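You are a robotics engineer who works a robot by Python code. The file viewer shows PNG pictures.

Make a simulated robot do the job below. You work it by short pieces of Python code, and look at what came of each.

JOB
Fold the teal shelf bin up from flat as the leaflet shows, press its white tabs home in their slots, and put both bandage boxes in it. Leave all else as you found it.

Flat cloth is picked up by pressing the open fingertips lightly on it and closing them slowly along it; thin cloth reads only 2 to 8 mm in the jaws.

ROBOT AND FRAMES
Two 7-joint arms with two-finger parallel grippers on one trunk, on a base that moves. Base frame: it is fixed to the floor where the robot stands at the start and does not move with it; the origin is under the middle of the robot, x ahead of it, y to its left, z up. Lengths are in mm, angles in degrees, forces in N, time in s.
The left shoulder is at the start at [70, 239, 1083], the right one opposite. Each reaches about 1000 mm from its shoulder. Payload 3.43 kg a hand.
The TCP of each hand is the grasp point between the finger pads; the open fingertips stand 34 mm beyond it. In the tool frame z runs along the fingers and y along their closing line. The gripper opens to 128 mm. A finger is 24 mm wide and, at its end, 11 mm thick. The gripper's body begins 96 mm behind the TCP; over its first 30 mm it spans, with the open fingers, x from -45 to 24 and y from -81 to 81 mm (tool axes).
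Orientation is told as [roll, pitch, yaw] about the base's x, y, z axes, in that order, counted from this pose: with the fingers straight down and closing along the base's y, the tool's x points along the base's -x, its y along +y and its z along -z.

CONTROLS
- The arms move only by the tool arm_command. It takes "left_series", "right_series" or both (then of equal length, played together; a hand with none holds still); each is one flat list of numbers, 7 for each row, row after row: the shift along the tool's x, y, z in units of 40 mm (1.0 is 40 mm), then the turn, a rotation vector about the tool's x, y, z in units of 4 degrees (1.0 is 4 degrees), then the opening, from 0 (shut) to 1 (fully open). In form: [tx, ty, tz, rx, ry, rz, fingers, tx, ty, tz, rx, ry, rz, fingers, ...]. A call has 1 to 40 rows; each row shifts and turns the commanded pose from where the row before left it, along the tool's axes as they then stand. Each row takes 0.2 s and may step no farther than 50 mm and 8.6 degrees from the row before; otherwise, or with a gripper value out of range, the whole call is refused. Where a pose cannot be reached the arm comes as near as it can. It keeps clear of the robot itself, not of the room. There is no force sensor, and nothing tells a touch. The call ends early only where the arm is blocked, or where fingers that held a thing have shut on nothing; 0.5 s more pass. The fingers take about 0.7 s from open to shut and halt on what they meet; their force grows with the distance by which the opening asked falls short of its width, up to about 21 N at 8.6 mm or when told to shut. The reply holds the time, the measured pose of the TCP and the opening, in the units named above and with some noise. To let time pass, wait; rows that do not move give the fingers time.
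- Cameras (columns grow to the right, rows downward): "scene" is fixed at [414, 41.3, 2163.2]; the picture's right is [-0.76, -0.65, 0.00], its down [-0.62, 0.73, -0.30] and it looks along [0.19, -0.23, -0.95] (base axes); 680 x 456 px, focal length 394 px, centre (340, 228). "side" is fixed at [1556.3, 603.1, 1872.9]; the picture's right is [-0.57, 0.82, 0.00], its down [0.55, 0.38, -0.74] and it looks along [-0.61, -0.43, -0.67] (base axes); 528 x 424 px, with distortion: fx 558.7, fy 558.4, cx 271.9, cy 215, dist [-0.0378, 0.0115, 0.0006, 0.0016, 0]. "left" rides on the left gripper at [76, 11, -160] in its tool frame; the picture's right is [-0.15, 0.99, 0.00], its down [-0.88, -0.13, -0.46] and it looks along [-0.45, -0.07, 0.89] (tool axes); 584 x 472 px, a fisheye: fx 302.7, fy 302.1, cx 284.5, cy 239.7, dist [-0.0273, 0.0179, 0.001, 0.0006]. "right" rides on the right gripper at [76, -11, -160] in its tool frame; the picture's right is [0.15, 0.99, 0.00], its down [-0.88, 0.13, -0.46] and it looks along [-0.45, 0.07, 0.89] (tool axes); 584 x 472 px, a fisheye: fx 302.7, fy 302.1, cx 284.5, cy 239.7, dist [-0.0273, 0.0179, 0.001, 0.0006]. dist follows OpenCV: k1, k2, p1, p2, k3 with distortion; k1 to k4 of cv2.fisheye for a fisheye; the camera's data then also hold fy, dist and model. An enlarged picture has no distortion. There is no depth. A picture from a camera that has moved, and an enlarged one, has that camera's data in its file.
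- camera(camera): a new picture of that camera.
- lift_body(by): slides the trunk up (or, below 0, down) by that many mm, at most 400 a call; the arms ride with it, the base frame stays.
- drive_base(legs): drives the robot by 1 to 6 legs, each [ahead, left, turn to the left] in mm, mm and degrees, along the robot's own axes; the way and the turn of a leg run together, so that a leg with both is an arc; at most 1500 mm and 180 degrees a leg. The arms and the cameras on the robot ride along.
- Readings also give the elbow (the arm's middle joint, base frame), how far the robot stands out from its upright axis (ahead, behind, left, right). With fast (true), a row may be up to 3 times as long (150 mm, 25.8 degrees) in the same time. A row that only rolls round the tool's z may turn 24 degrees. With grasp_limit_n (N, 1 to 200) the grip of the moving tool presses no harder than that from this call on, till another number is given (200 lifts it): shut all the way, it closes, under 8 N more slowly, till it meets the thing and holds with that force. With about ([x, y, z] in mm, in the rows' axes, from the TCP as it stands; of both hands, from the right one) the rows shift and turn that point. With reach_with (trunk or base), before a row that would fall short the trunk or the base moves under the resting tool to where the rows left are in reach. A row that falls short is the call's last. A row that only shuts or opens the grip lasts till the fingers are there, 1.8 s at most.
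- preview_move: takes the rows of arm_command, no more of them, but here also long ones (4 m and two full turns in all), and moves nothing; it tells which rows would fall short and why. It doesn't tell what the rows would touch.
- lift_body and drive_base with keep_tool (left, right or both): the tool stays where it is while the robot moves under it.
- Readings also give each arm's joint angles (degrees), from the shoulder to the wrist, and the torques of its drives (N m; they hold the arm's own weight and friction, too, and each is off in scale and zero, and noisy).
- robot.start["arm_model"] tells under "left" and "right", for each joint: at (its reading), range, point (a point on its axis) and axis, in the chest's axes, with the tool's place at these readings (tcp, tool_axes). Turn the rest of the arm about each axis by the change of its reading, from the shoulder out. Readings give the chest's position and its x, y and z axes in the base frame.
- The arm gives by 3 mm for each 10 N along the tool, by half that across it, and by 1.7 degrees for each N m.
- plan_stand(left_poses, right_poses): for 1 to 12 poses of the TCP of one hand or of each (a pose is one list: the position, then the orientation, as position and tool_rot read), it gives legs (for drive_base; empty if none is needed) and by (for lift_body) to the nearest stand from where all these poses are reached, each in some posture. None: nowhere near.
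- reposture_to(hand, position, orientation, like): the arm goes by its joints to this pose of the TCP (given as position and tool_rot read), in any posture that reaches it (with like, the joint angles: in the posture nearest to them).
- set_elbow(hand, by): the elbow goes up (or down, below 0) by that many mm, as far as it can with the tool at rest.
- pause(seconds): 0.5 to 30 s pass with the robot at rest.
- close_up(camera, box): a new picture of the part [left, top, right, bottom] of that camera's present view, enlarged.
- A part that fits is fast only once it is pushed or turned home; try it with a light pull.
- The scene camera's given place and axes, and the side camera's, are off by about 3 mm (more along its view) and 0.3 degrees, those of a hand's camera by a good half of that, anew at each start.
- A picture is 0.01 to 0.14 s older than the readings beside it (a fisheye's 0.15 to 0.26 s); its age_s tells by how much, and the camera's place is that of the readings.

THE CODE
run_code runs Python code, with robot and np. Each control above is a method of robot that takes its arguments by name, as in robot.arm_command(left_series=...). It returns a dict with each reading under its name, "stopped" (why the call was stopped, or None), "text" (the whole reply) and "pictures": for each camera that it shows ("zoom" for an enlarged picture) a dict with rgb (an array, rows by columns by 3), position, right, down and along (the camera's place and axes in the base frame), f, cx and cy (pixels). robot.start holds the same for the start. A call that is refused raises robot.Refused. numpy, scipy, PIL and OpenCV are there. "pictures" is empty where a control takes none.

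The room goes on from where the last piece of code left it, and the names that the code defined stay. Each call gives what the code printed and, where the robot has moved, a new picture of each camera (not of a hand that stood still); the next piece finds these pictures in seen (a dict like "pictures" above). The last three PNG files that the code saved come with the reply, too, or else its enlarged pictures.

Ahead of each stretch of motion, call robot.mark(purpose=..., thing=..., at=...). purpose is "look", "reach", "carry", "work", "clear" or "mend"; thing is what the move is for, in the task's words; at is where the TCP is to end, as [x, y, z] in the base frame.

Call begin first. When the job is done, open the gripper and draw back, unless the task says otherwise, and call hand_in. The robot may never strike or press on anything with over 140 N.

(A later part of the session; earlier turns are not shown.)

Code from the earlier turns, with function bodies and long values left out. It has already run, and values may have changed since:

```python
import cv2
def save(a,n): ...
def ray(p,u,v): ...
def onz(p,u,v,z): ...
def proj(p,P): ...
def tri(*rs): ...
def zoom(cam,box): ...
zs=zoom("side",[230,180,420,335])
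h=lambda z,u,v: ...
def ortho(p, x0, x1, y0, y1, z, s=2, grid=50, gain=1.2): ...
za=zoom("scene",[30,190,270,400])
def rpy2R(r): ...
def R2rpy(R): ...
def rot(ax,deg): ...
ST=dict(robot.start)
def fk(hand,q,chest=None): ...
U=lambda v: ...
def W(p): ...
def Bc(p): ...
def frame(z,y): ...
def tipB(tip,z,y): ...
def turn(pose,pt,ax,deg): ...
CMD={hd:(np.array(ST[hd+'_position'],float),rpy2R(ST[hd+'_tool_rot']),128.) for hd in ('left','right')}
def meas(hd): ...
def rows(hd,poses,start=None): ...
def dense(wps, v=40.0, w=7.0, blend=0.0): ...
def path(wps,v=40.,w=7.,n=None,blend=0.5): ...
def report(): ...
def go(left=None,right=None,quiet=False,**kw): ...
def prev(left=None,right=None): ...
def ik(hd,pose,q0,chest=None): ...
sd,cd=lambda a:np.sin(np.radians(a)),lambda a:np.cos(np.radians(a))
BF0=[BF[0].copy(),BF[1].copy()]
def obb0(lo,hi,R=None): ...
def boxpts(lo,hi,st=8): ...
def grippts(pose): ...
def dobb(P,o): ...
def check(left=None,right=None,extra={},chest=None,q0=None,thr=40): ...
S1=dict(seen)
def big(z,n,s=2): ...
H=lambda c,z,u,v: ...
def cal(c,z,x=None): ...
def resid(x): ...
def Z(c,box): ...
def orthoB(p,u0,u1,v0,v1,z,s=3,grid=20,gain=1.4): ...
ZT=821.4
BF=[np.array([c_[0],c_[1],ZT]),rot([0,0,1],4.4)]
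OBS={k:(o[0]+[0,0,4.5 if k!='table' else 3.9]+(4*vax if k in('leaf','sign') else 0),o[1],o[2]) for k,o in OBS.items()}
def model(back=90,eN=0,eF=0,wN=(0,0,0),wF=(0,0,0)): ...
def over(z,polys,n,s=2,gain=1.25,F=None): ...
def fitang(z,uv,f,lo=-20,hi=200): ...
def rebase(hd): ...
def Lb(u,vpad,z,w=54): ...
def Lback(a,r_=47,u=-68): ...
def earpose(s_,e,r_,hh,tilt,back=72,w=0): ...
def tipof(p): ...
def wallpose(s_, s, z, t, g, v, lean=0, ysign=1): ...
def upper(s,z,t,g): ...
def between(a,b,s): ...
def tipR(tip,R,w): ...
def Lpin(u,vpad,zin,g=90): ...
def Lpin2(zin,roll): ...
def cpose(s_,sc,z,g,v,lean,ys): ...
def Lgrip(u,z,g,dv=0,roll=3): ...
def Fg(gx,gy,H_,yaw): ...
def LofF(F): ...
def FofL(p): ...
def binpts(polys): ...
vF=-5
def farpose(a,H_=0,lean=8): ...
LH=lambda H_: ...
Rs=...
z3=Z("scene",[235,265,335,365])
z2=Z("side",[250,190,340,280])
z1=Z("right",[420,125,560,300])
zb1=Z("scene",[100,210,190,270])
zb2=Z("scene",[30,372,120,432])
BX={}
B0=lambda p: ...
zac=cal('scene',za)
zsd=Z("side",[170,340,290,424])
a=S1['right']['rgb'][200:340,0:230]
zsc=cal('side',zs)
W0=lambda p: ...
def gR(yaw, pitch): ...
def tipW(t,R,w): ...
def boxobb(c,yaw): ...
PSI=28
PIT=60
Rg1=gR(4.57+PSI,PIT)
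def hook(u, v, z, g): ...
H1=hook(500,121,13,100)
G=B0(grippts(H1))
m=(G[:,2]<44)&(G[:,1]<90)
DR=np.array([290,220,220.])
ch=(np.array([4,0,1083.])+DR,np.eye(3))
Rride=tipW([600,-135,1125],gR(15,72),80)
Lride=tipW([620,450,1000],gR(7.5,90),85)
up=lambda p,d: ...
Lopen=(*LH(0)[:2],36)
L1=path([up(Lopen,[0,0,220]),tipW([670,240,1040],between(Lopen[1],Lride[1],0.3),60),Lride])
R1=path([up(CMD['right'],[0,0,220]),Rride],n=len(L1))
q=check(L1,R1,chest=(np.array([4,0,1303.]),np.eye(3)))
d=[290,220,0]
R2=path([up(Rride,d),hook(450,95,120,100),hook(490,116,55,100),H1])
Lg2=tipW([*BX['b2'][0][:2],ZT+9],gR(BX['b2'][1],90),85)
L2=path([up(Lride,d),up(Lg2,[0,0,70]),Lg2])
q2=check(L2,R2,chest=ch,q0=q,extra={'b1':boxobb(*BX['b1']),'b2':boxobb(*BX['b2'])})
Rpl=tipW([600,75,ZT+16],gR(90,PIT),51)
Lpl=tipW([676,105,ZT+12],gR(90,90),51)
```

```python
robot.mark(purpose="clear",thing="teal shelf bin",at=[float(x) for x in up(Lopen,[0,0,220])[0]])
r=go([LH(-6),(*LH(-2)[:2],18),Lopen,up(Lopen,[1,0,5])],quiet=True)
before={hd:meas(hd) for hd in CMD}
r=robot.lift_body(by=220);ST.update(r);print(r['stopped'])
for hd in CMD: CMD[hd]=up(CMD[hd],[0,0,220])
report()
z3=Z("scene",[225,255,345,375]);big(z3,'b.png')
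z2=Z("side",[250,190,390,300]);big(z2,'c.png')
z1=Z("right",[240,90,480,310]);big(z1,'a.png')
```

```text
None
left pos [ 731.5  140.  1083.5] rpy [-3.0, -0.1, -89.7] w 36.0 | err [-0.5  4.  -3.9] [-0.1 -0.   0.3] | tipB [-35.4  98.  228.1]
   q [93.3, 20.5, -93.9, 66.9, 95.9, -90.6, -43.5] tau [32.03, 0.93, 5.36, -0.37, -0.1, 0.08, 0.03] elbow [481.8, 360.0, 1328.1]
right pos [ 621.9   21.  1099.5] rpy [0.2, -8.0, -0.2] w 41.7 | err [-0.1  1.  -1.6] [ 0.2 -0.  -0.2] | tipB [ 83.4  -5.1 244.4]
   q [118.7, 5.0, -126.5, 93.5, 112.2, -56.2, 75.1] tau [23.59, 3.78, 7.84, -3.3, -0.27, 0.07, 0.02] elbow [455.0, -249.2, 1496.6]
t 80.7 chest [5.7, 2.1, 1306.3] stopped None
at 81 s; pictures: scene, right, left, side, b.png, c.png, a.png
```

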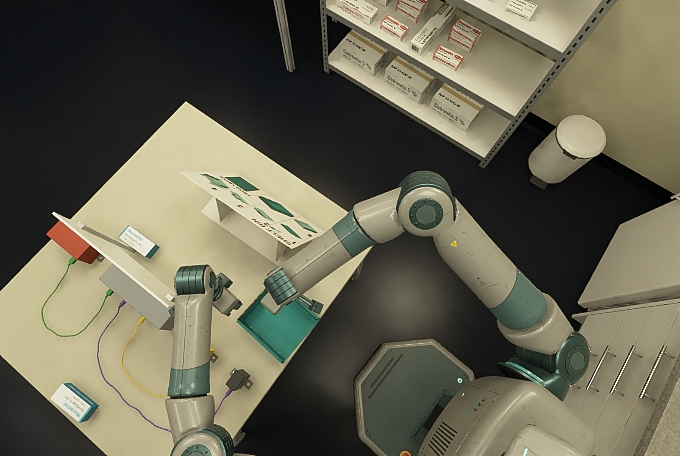

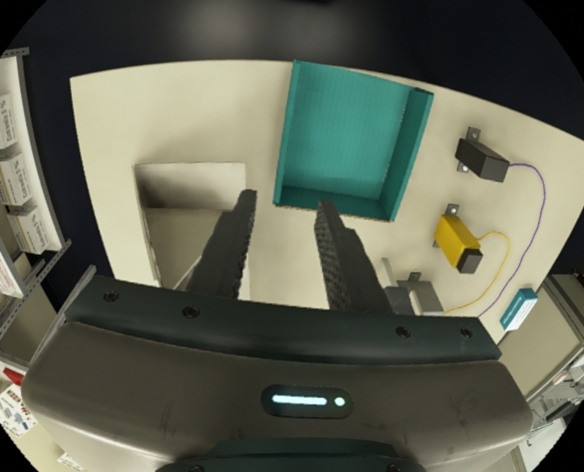

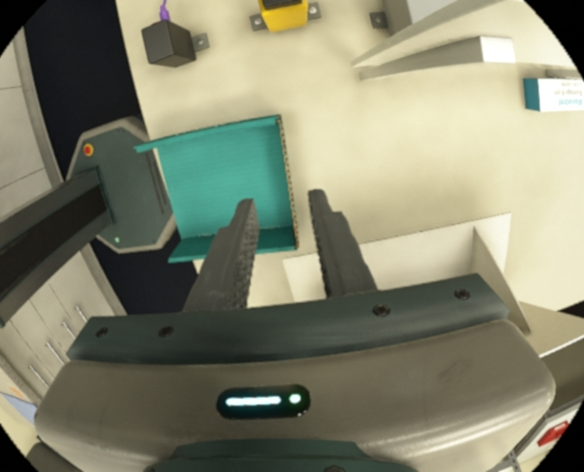

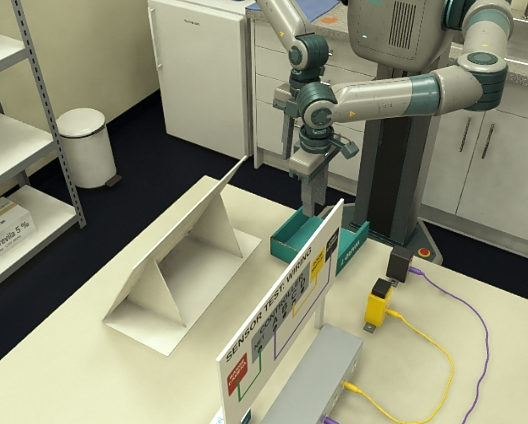

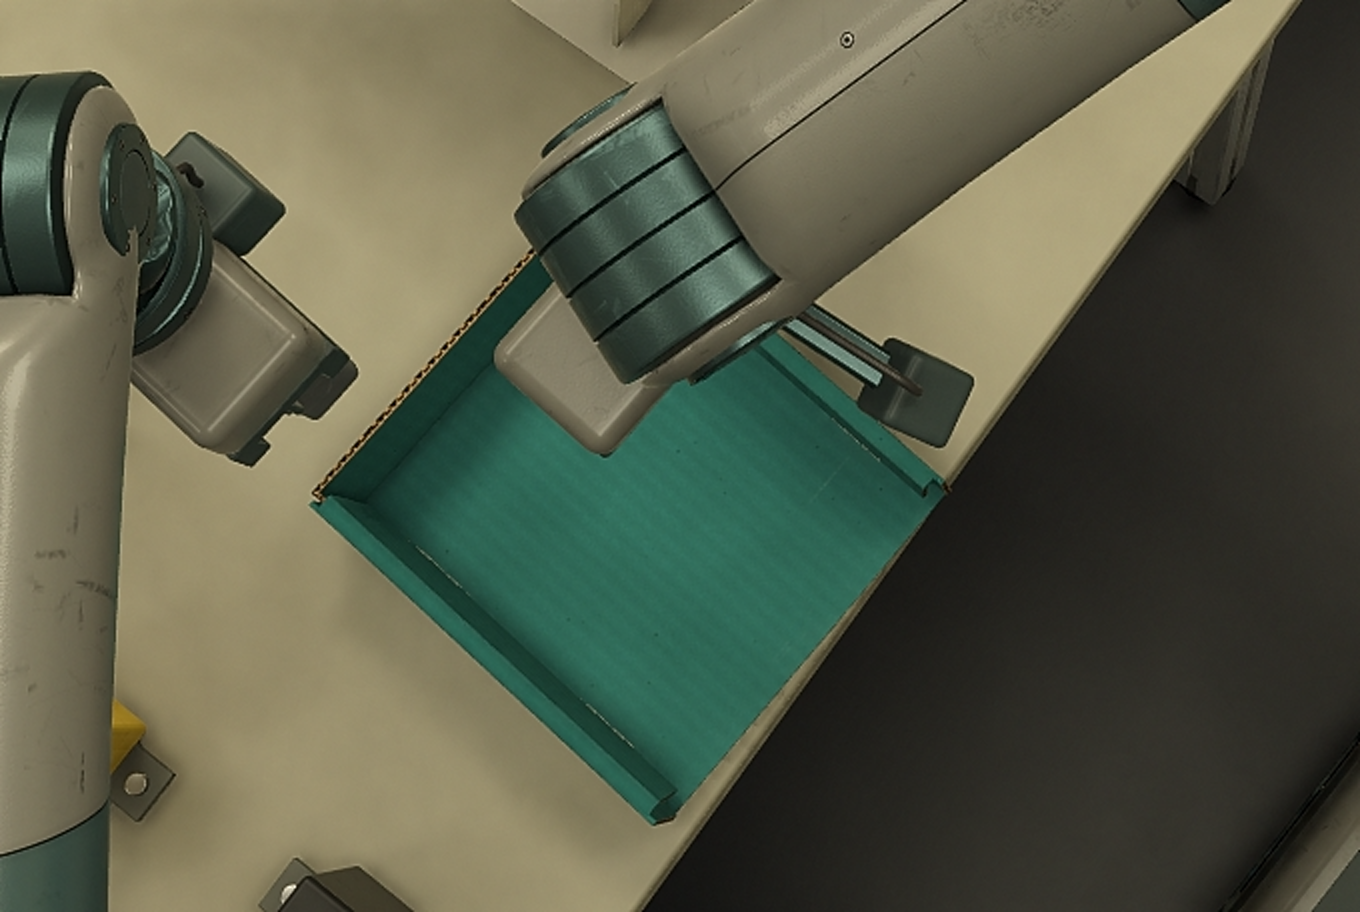

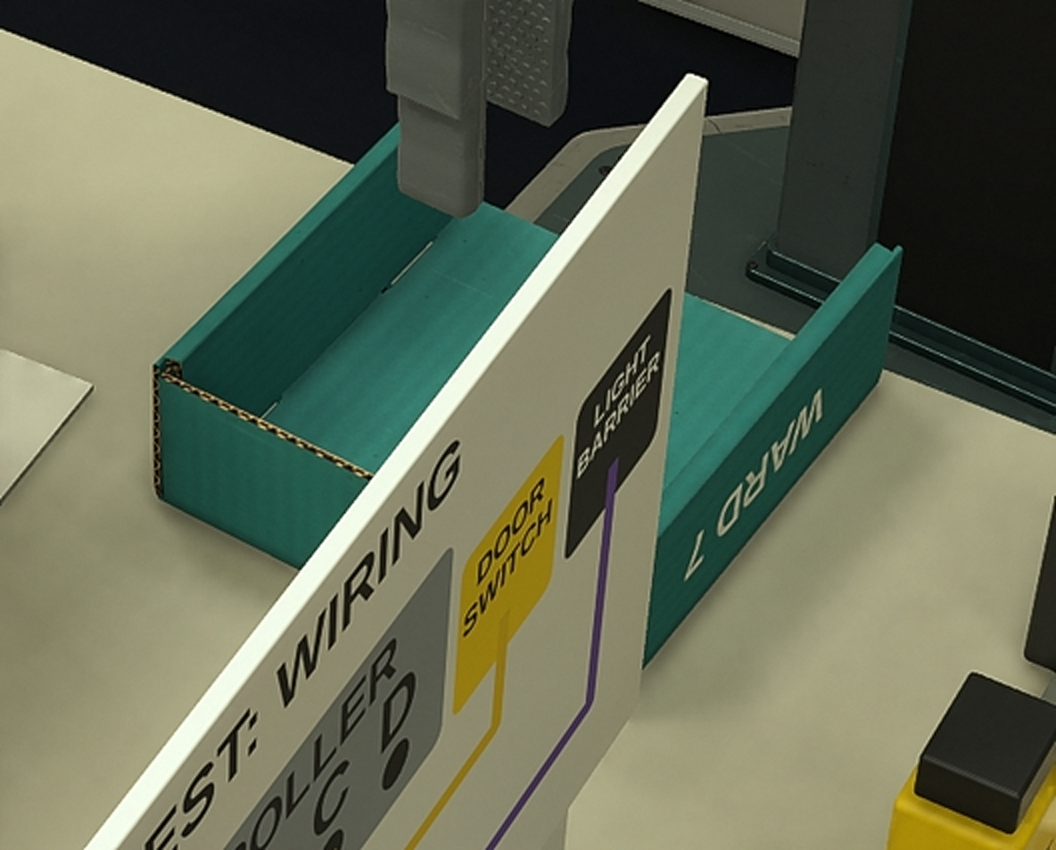

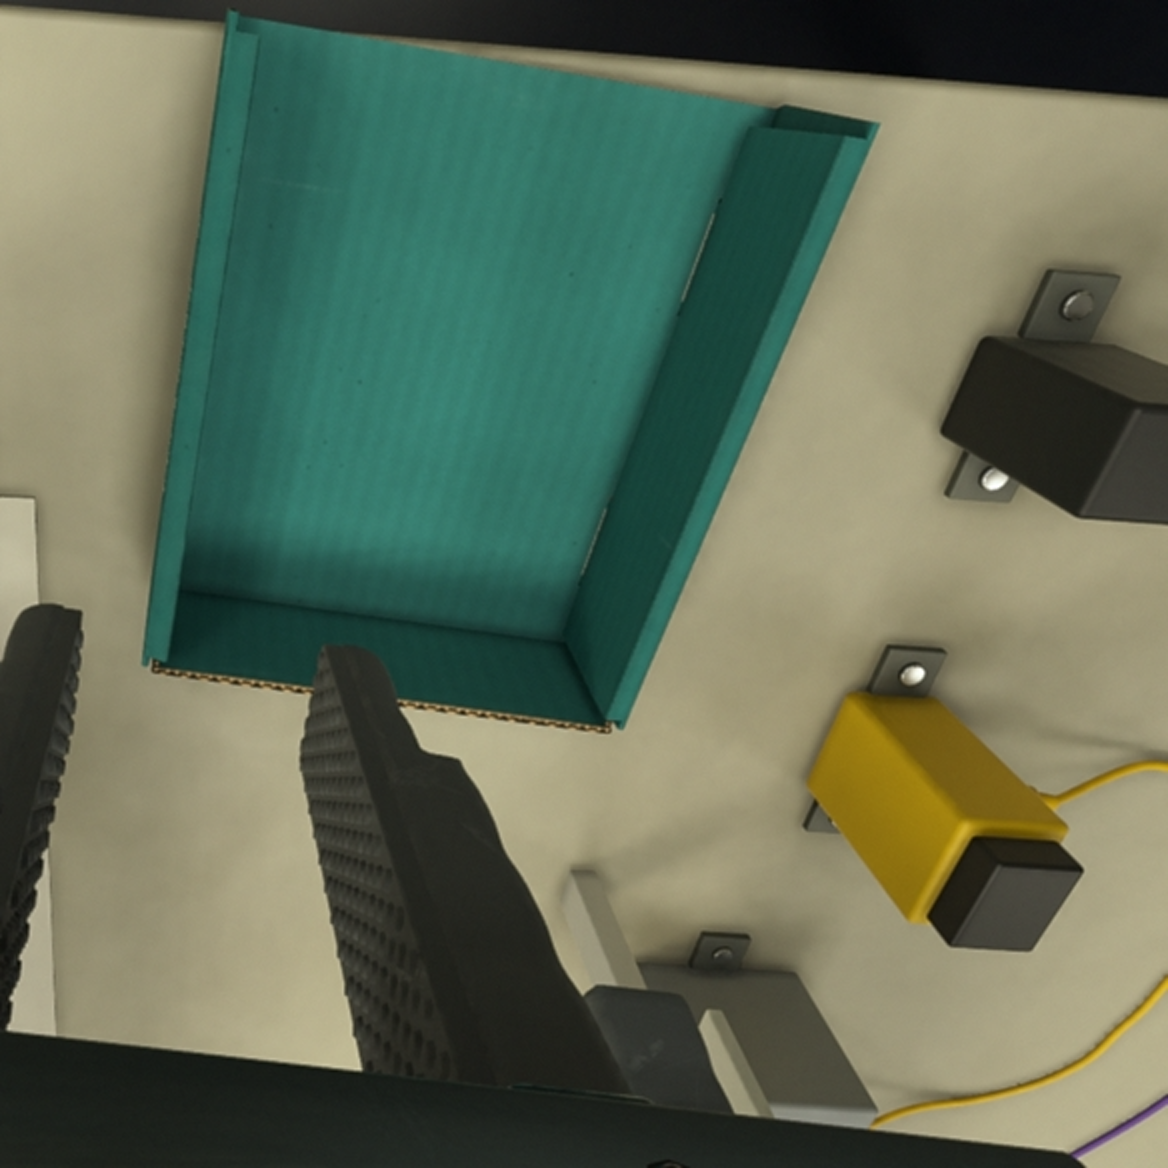

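```python
rebase('left');rebase('right')
Rride=tipW([605,-130,1130],gR(20,68),100)
L1=path([CMD['left'],tipW([665,235,1040],between(CMD['left'][1],Lride[1],0.3),60),Lride]);R1=path([CMD['right'],tipW([610,-50,1115],between(CMD['right'][1],Rride[1],0.5),70),Rride],n=len(L1))
q=check(L1,R1)
dm=min(min(dobb(grippts(up(Rride,np.array([290,220,0])*s_)),OBS[k]).min() for k in ('leaf','sign','post')) for s_ in np.linspace(0,1,30));print('ride clearance',dm)
r=robot.preview_move(left_series=rows('left',L1),right_series=rows('right',R1));print(r['text'])
if 'every row' in r['text'] and dm>30:
    robot.mark(purpose="reach",thing="both bandage boxes",at=[1140.,190.,864.])
    r=go(L1,R1)
    if not r['stopped']:
        r=robot.drive_base(legs=[[290,220,0]]);ST.update(r);print(r['stopped'],r['robot x, y, heading'])
        rebase('left');rebase('right');report()
```

```text
{('left', 'grip', 'sign'): (37.8, 2)}
left n 16 q min [ 91.8  20.9 -98.3  66.8  90.8 -90.4 -42.7] max [ 93.5  59.6 -94.   91.6  95.9 -83.2  38.4]
right n 16 q min [ 118.2    5.  -132.6   92.8   92.3  -56.4   62.9] max [ 131.    29.7 -126.5  119.1  112.3  -46.5   74.5]
ride clearance 39.00541467526522
every row is in reach
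left pos [ 622.5  449.7 1035.1] rpy [-0.1, 0.1, 7.5] w 85.1 | err [ 2.5 -0.3  1.1] [-0.1  0.1  0. ] | tipB [-345.1   -9.3  179.7]
   q [90.9, 59.7, -96.6, 91.0, 90.3, -84.1, 38.6] tau [22.64, 0.54, 5.83, 0.08, -0.07, 0.02, 0.06] elbow [315.7, 594.3, 1308.0]
right pos [ 593.6 -134.5 1163.5] rpy [-0.3, -21.9, 20.2] w 99.1 | err [ 0.6 -0.1  2. ] [-0.3 -0.   0.1] | tipB [234.8 -26.2 310.6]
   q [126.1, 33.3, -124.7, 119.5, 89.6, -54.0, 63.4] tau [19.09, -2.38, 8.23, -2.5, -0.48, 0.2, -0.02] elbow [382.8, -452.7, 1510.7]
t 84.8 chest [5.3, 1.1, 1308.4] stopped None
None [288.8, 212.0, -0.1]
left pos [ 909.6  662.2 1035.7] rpy [-0.1, 0.2, 7.5] w 85.1 | err [0. 0. 0.] [0. 0. 0.] | tipB [-557.6  277.7  180.3]
   q [90.9, 59.6, -96.5, 90.9, 90.3, -84.2, 38.7] tau [22.97, 0.87, 5.58, 0.16, -0.18, 0.05, 0.01] elbow [597.4, 806.6, 1309.5]
right pos [ 881.5   80.  1164.2] rpy [-0.3, -21.8, 20.2] w 99.1 | err [0. 0. 0.] [0. 0. 0.] | tipB [ 20.3 261.7 311.2]
   q [126.2, 33.3, -124.7, 119.5, 89.7, -54.1, 63.3] tau [19.79, -2.32, 8.19, -2.99, -0.57, 0.24, -0.05] elbow [665.1, -241.4, 1511.6]
t 87.6 chest [292.6, 213.7, 1307.4] stopped None
at 88 s; pictures: scene, right, left, side
```

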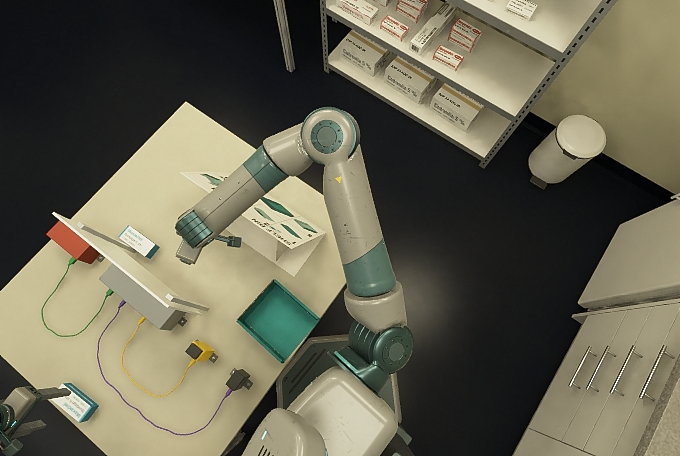

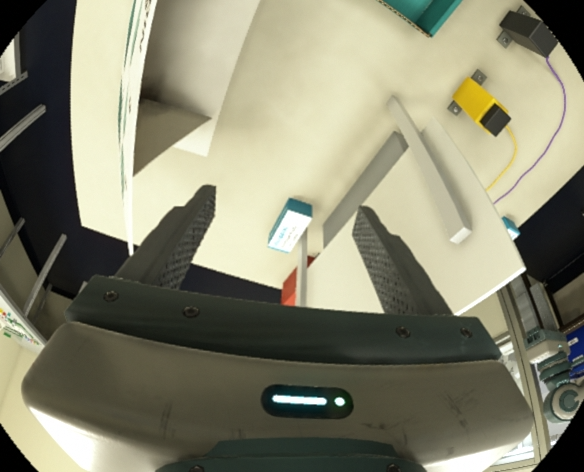

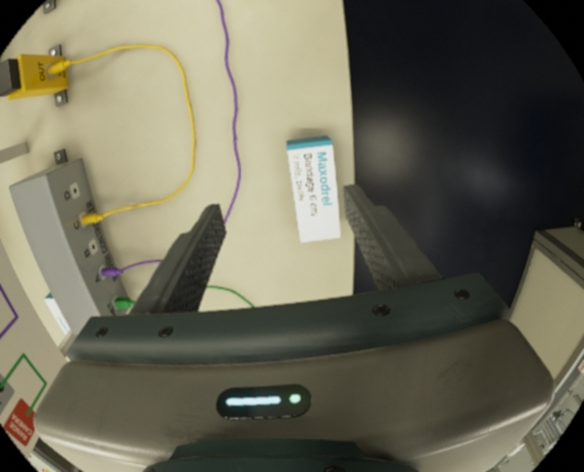

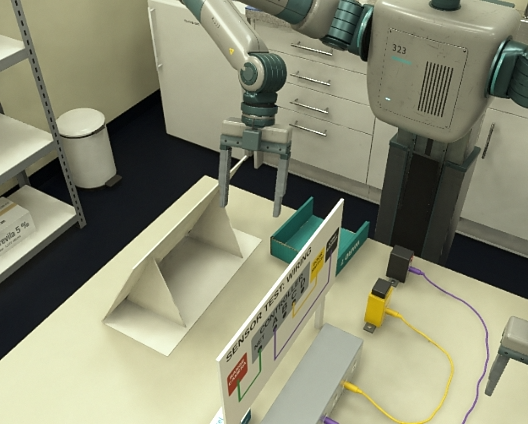

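```python
def boxpolys(o):
    c,R,e=o;s=np.array([[-1,-1],[1,-1],[1,1],[-1,1]]);out=[]
    for k in (-1,1):
        out.append((np.c_[s,np.full(4,k)]*e)@R.T+c);out.append((np.c_[np.full(4,k),s]*e)@R.T+c)
    return out
I_=[np.zeros(3),np.eye(3)]
zr=Z("right",[240,170,380,310]);over(zr,boxpolys(boxobb(*BX['b1']))+boxpolys(OBS['post2'])+boxpolys(OBS['sign']),'a.png',gain=1,F=I_)
zl_=Z("left",[240,115,390,265]);over(zl_,boxpolys(boxobb(*BX['b2'])),'b.png',gain=1,F=I_)
BF[:]=[np.array([625.,104.,ZT]),rot([0,0,1],-90.5)]
z3=Z("scene",[228,270,328,370]);over(z3,model(85,90,90,(90,90,90),(90,90,90)),'c.png')
for PSI,PIT,g in ((28,60,100),(32,55,105),(35,55,105),(32,50,105),(35,50,105)):
    Rg1=gR(4.57+PSI,PIT)
    for u in (492,498):
        for v in np.arange(108,140,1.):
            p=hook(u,v,15,g);G=grippts(p)
            if dobb(G,boxobb(*BX['b1'])).min()>5: break
        print(PSI,PIT,u,v,{k:round(float(dobb(G,OBS[k]).min()),1) for k in ('sign','post2','ctrl','table')})
```

```text
28 60 492 121.0 {'sign': 2.3, 'post2': 26.1, 'ctrl': 29.4, 'table': 9.0}
28 60 498 122.0 {'sign': 1.3, 'post2': 20.4, 'ctrl': 28.4, 'table': 9.0}
32 55 492 123.0 {'sign': 11.4, 'post2': 27.4, 'ctrl': 27.5, 'table': 8.1}
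32 55 498 126.0 {'sign': 8.4, 'post2': 22.6, 'ctrl': 24.5, 'table': 8.1}
35 55 492 125.0 {'sign': 12.2, 'post2': 28.3, 'ctrl': 25.4, 'table': 8.1}
35 55 498 127.0 {'sign': 10.2, 'post2': 23.5, 'ctrl': 23.4, 'table': 8.1}
32 50 492 123.0 {'sign': 16.9, 'post2': 27.8, 'ctrl': 27.8, 'table': 7.3}
32 50 498 127.0 {'sign': 12.9, 'post2': 23.4, 'ctrl': 23.8, 'table': 7.3}
35 50 492 125.0 {'sign': 18.2, 'post2': 28.7, 'ctrl': 25.7, 'table': 7.3}
35 50 498 129.0 {'sign': 14.2, 'post2': 24.7, 'ctrl': 21.7, 'table': 7.3}
at 88 s; pictures: a.png, b.png, c.png
```

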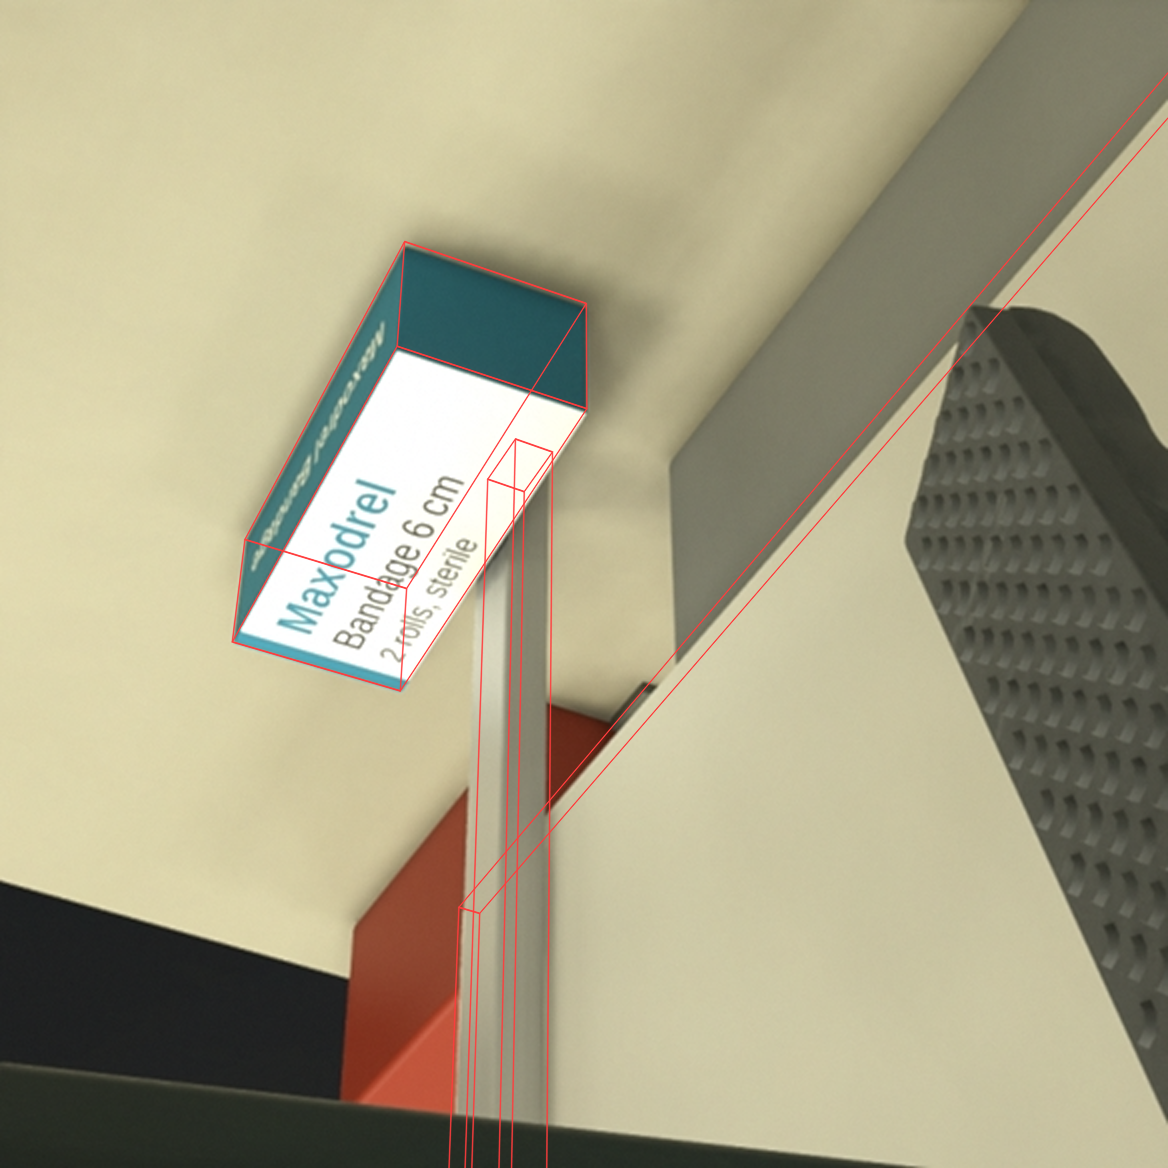

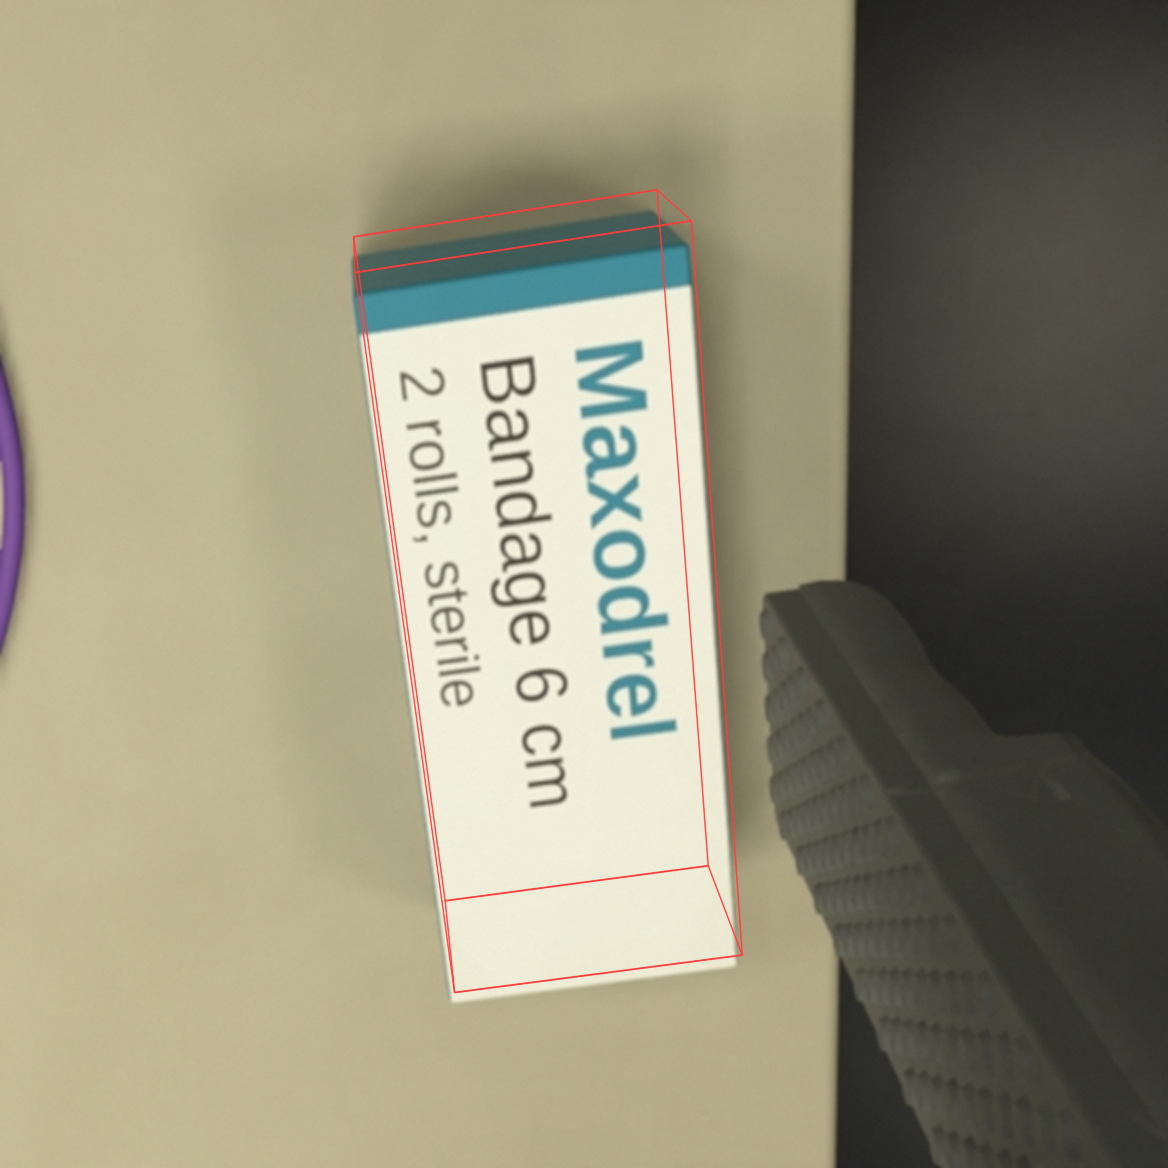

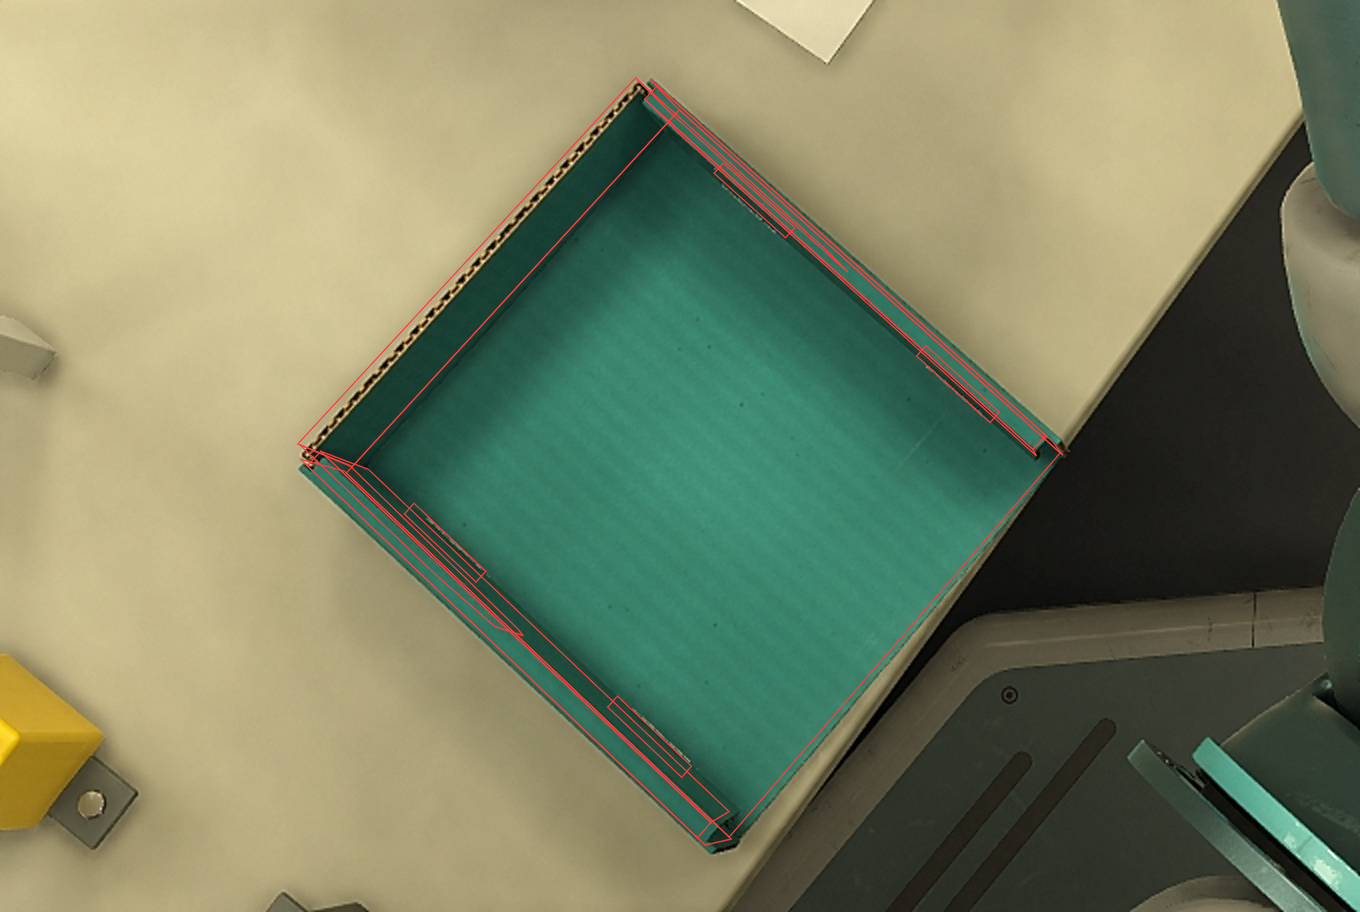

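```python
BF[:]=[np.array([623.5,104.,ZT]),rot([0,0,1],-90.1)]
PSI,PIT=32,52;Rg1=gR(4.57+PSI,PIT)
R2=path([CMD['right'],hook(440,88,130,105),hook(488,123,60,105),hook(495,125,16,105)],v=32,blend=0.45)
R3=path([R2[-1],hook(499,74,16,100)],v=10,blend=0.4)
Lg2=tipW([942,697.3,ZT+11],gR(7.5,90),85)
L2=path([CMD['left'],up(Lg2,[0,0,70]),Lg2],v=25,n=len(R2))
check(L2,R2,extra={'b1':boxobb(*BX['b1']),'b2':boxobb(*BX['b2'])})
r=robot.preview_move(right_series=rows('right',R2+R3));print(r['text'])
if 'every row' in r['text']:
    robot.mark(purpose="reach",thing="both bandage boxes",at=[float(x) for x in R2[-1][0]])
    r=go(L2,R2)
    zr=Z("right",[170,80,450,330]);over(zr,boxpolys(boxobb(*BX['b1']))+boxpolys(OBS['post2']),'a.png',gain=1,F=I_)
    big(Z("scene",[100,190,260,310]),'b.png')
```

```text
{('left', 'grip', 'table'): (11.0, 15), ('left', 'grip', 'b2'): (16.6, 12), ('right', 'grip', 'table'): (8.6, 15), ('right', 'grip', 'sign'): (1.5, 12), ('right', 'grip', 'post2'): (25.3, 15), ('right', 'grip', 'ctrl'): (25.7, 15), ('right', 'grip', 'b1'): (5.2, 15)}
left n 16 q min [ 75.7  51.9 -99.2  70.2  88.3 -84.1  26.8] max [ 90.6  59.3 -96.5  89.6  90.5 -67.8  37.8]
right n 16 q min [  76.5    4.3 -125.5   40.5   75.8  -53.4    0.3] max [ 125.1   32.5 -113.9  118.   100.2  -24.2   62.6]
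every row is in reach
left pos [939.6 696.  866.1] rpy [-0.1, 0.1, 7.5] w 85.1 | err [-2.4 -1.3 -0.3] [-0.1  0.1  0. ] | tipB [-592.5  315.    10.7]
   q [74.8, 52.7, -97.4, 72.0, 86.9, -68.5, 27.9] tau [24.21, 5.76, 4.72, 0.42, -0.02, 0.09, 0.0] elbow [629.7, 771.3, 1230.5]
right pos [1152.2  210.8  866.5] rpy [0.0, -38.1, 36.6] w 105.0 | err [-0.3 -3.   2.3] [ 0.1 -0.1  0. ] | tipB [-120.3  545.3   18.3]
   q [76.8, 6.0, -112.8, 43.5, 96.1, -25.6, 3.5] tau [27.98, -0.67, 6.81, -1.99, -0.12, 0.74, 0.01] elbow [771.6, -41.4, 1201.1]
t 91.6 chest [293.1, 213.5, 1309.3] stopped None
at 92 s; pictures: scene, right, left, side, a.png, b.png
```

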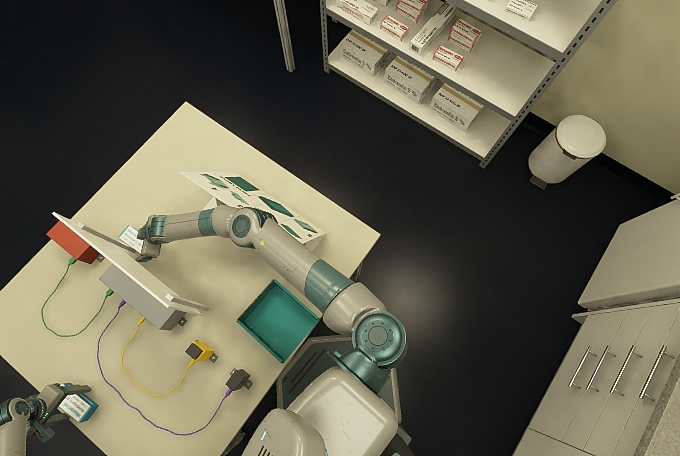

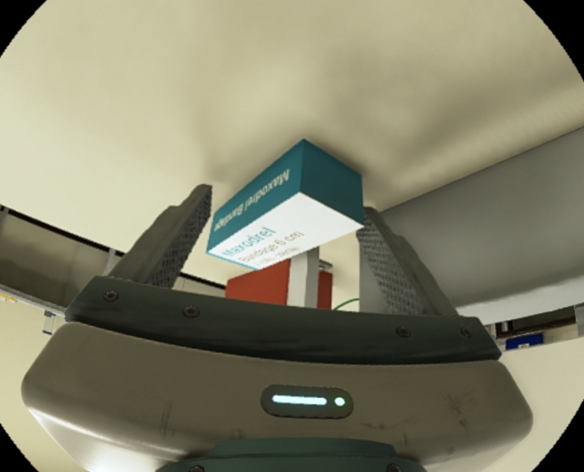

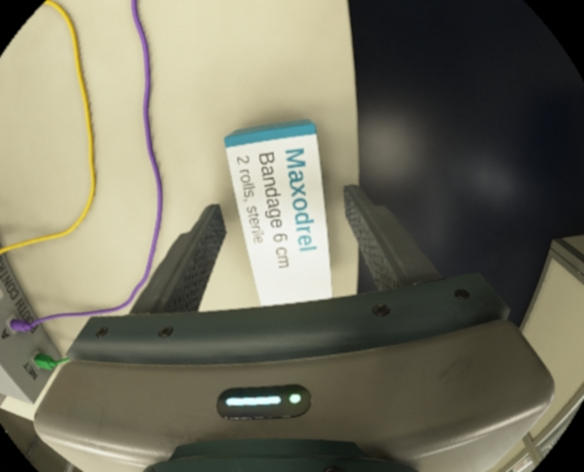

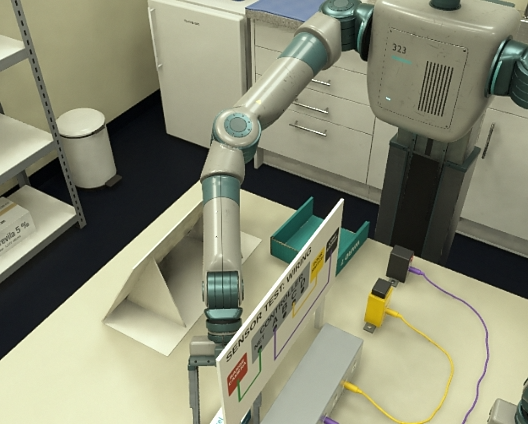

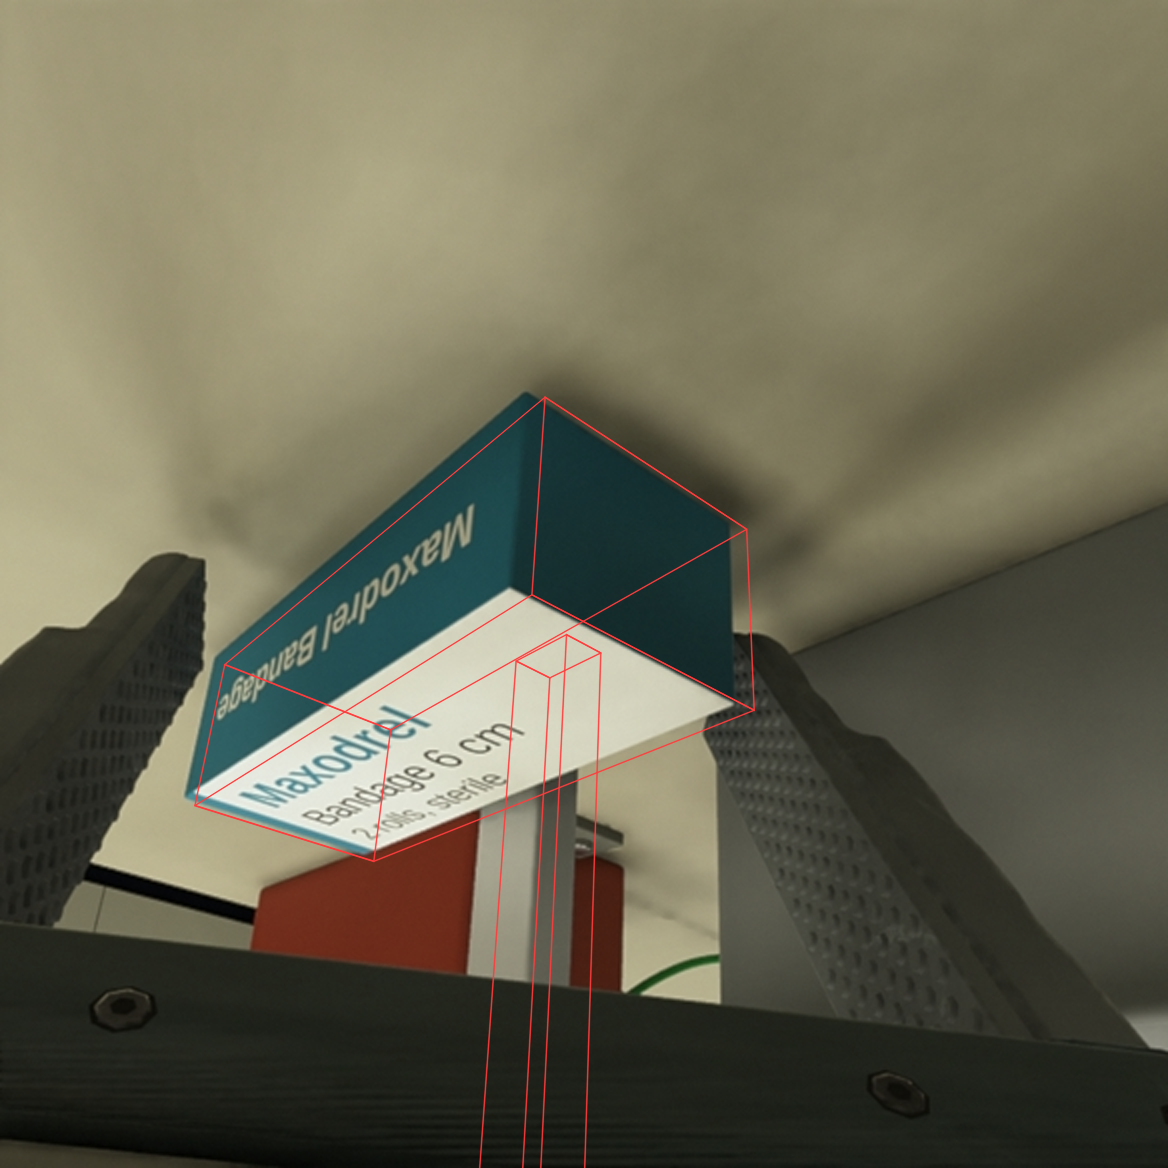

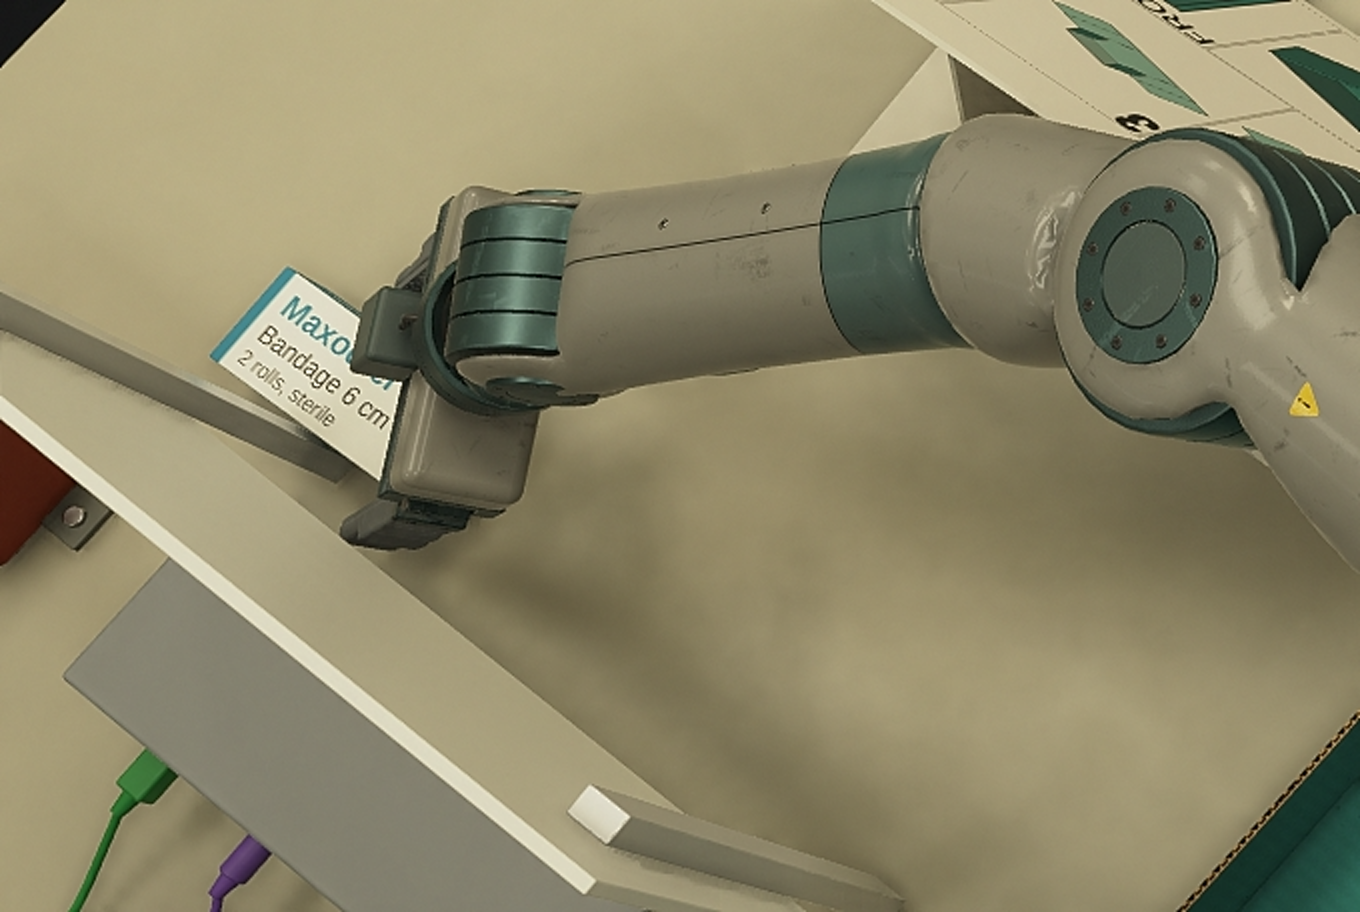

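```python
robot.mark(purpose="work",thing="far bandage box: pull it out from the sign post",at=[float(x) for x in R3[-1][0]])
Lg2c=up(Lg2,[0,0.5,0])
r=go([(*Lg2c[:2],w) for w in (70,58,45,30)],R3)
def fitbox(z,pts,c0,yaw0):
    T=np.array([onz(z,u/2,v/2,ZT+39) for u,v in pts]);print(T);return T
zr=Z("right",[170,80,450,330]);big(zr,'a.png')
zsx=Z("scene",[100,205,190,275]);big(zsx,'b.png')
```

```text
left pos [939.4 695.6 866.2] rpy [0.1, -0.3, 7.4] w 50.1 | err [-2.6 -2.2 -0.2] [ 0.1 -0.3 -0.1] | tipB [-592.2  315.    10.8]
   q [76.2, 52.8, -99.7, 72.6, 87.6, -67.5, 28.4] tau [23.74, 5.02, 4.32, -0.58, 0.05, 0.07, 0.0] elbow [631.4, 775.2, 1234.8]
right pos [1157.9  163.9  864.6] rpy [0.1, -38.0, 36.5] w 101.8 | err [-1.2 -1.4  0.4] [ 0.1  0.  -0. ] | tipB [-73.4 551.1  16.4]
   q [76.9, 10.3, -111.8, 44.8, 100.1, -25.7, -3.0] tau [29.15, 0.4, 5.76, -1.55, -0.28, 0.81, 0.16] elbow [767.8, -74.9, 1201.2]
t 94.1 chest [292.5, 216.0, 1306.3] stopped None
at 94 s; pictures: scene, right, left, side, a.png, b.png
```

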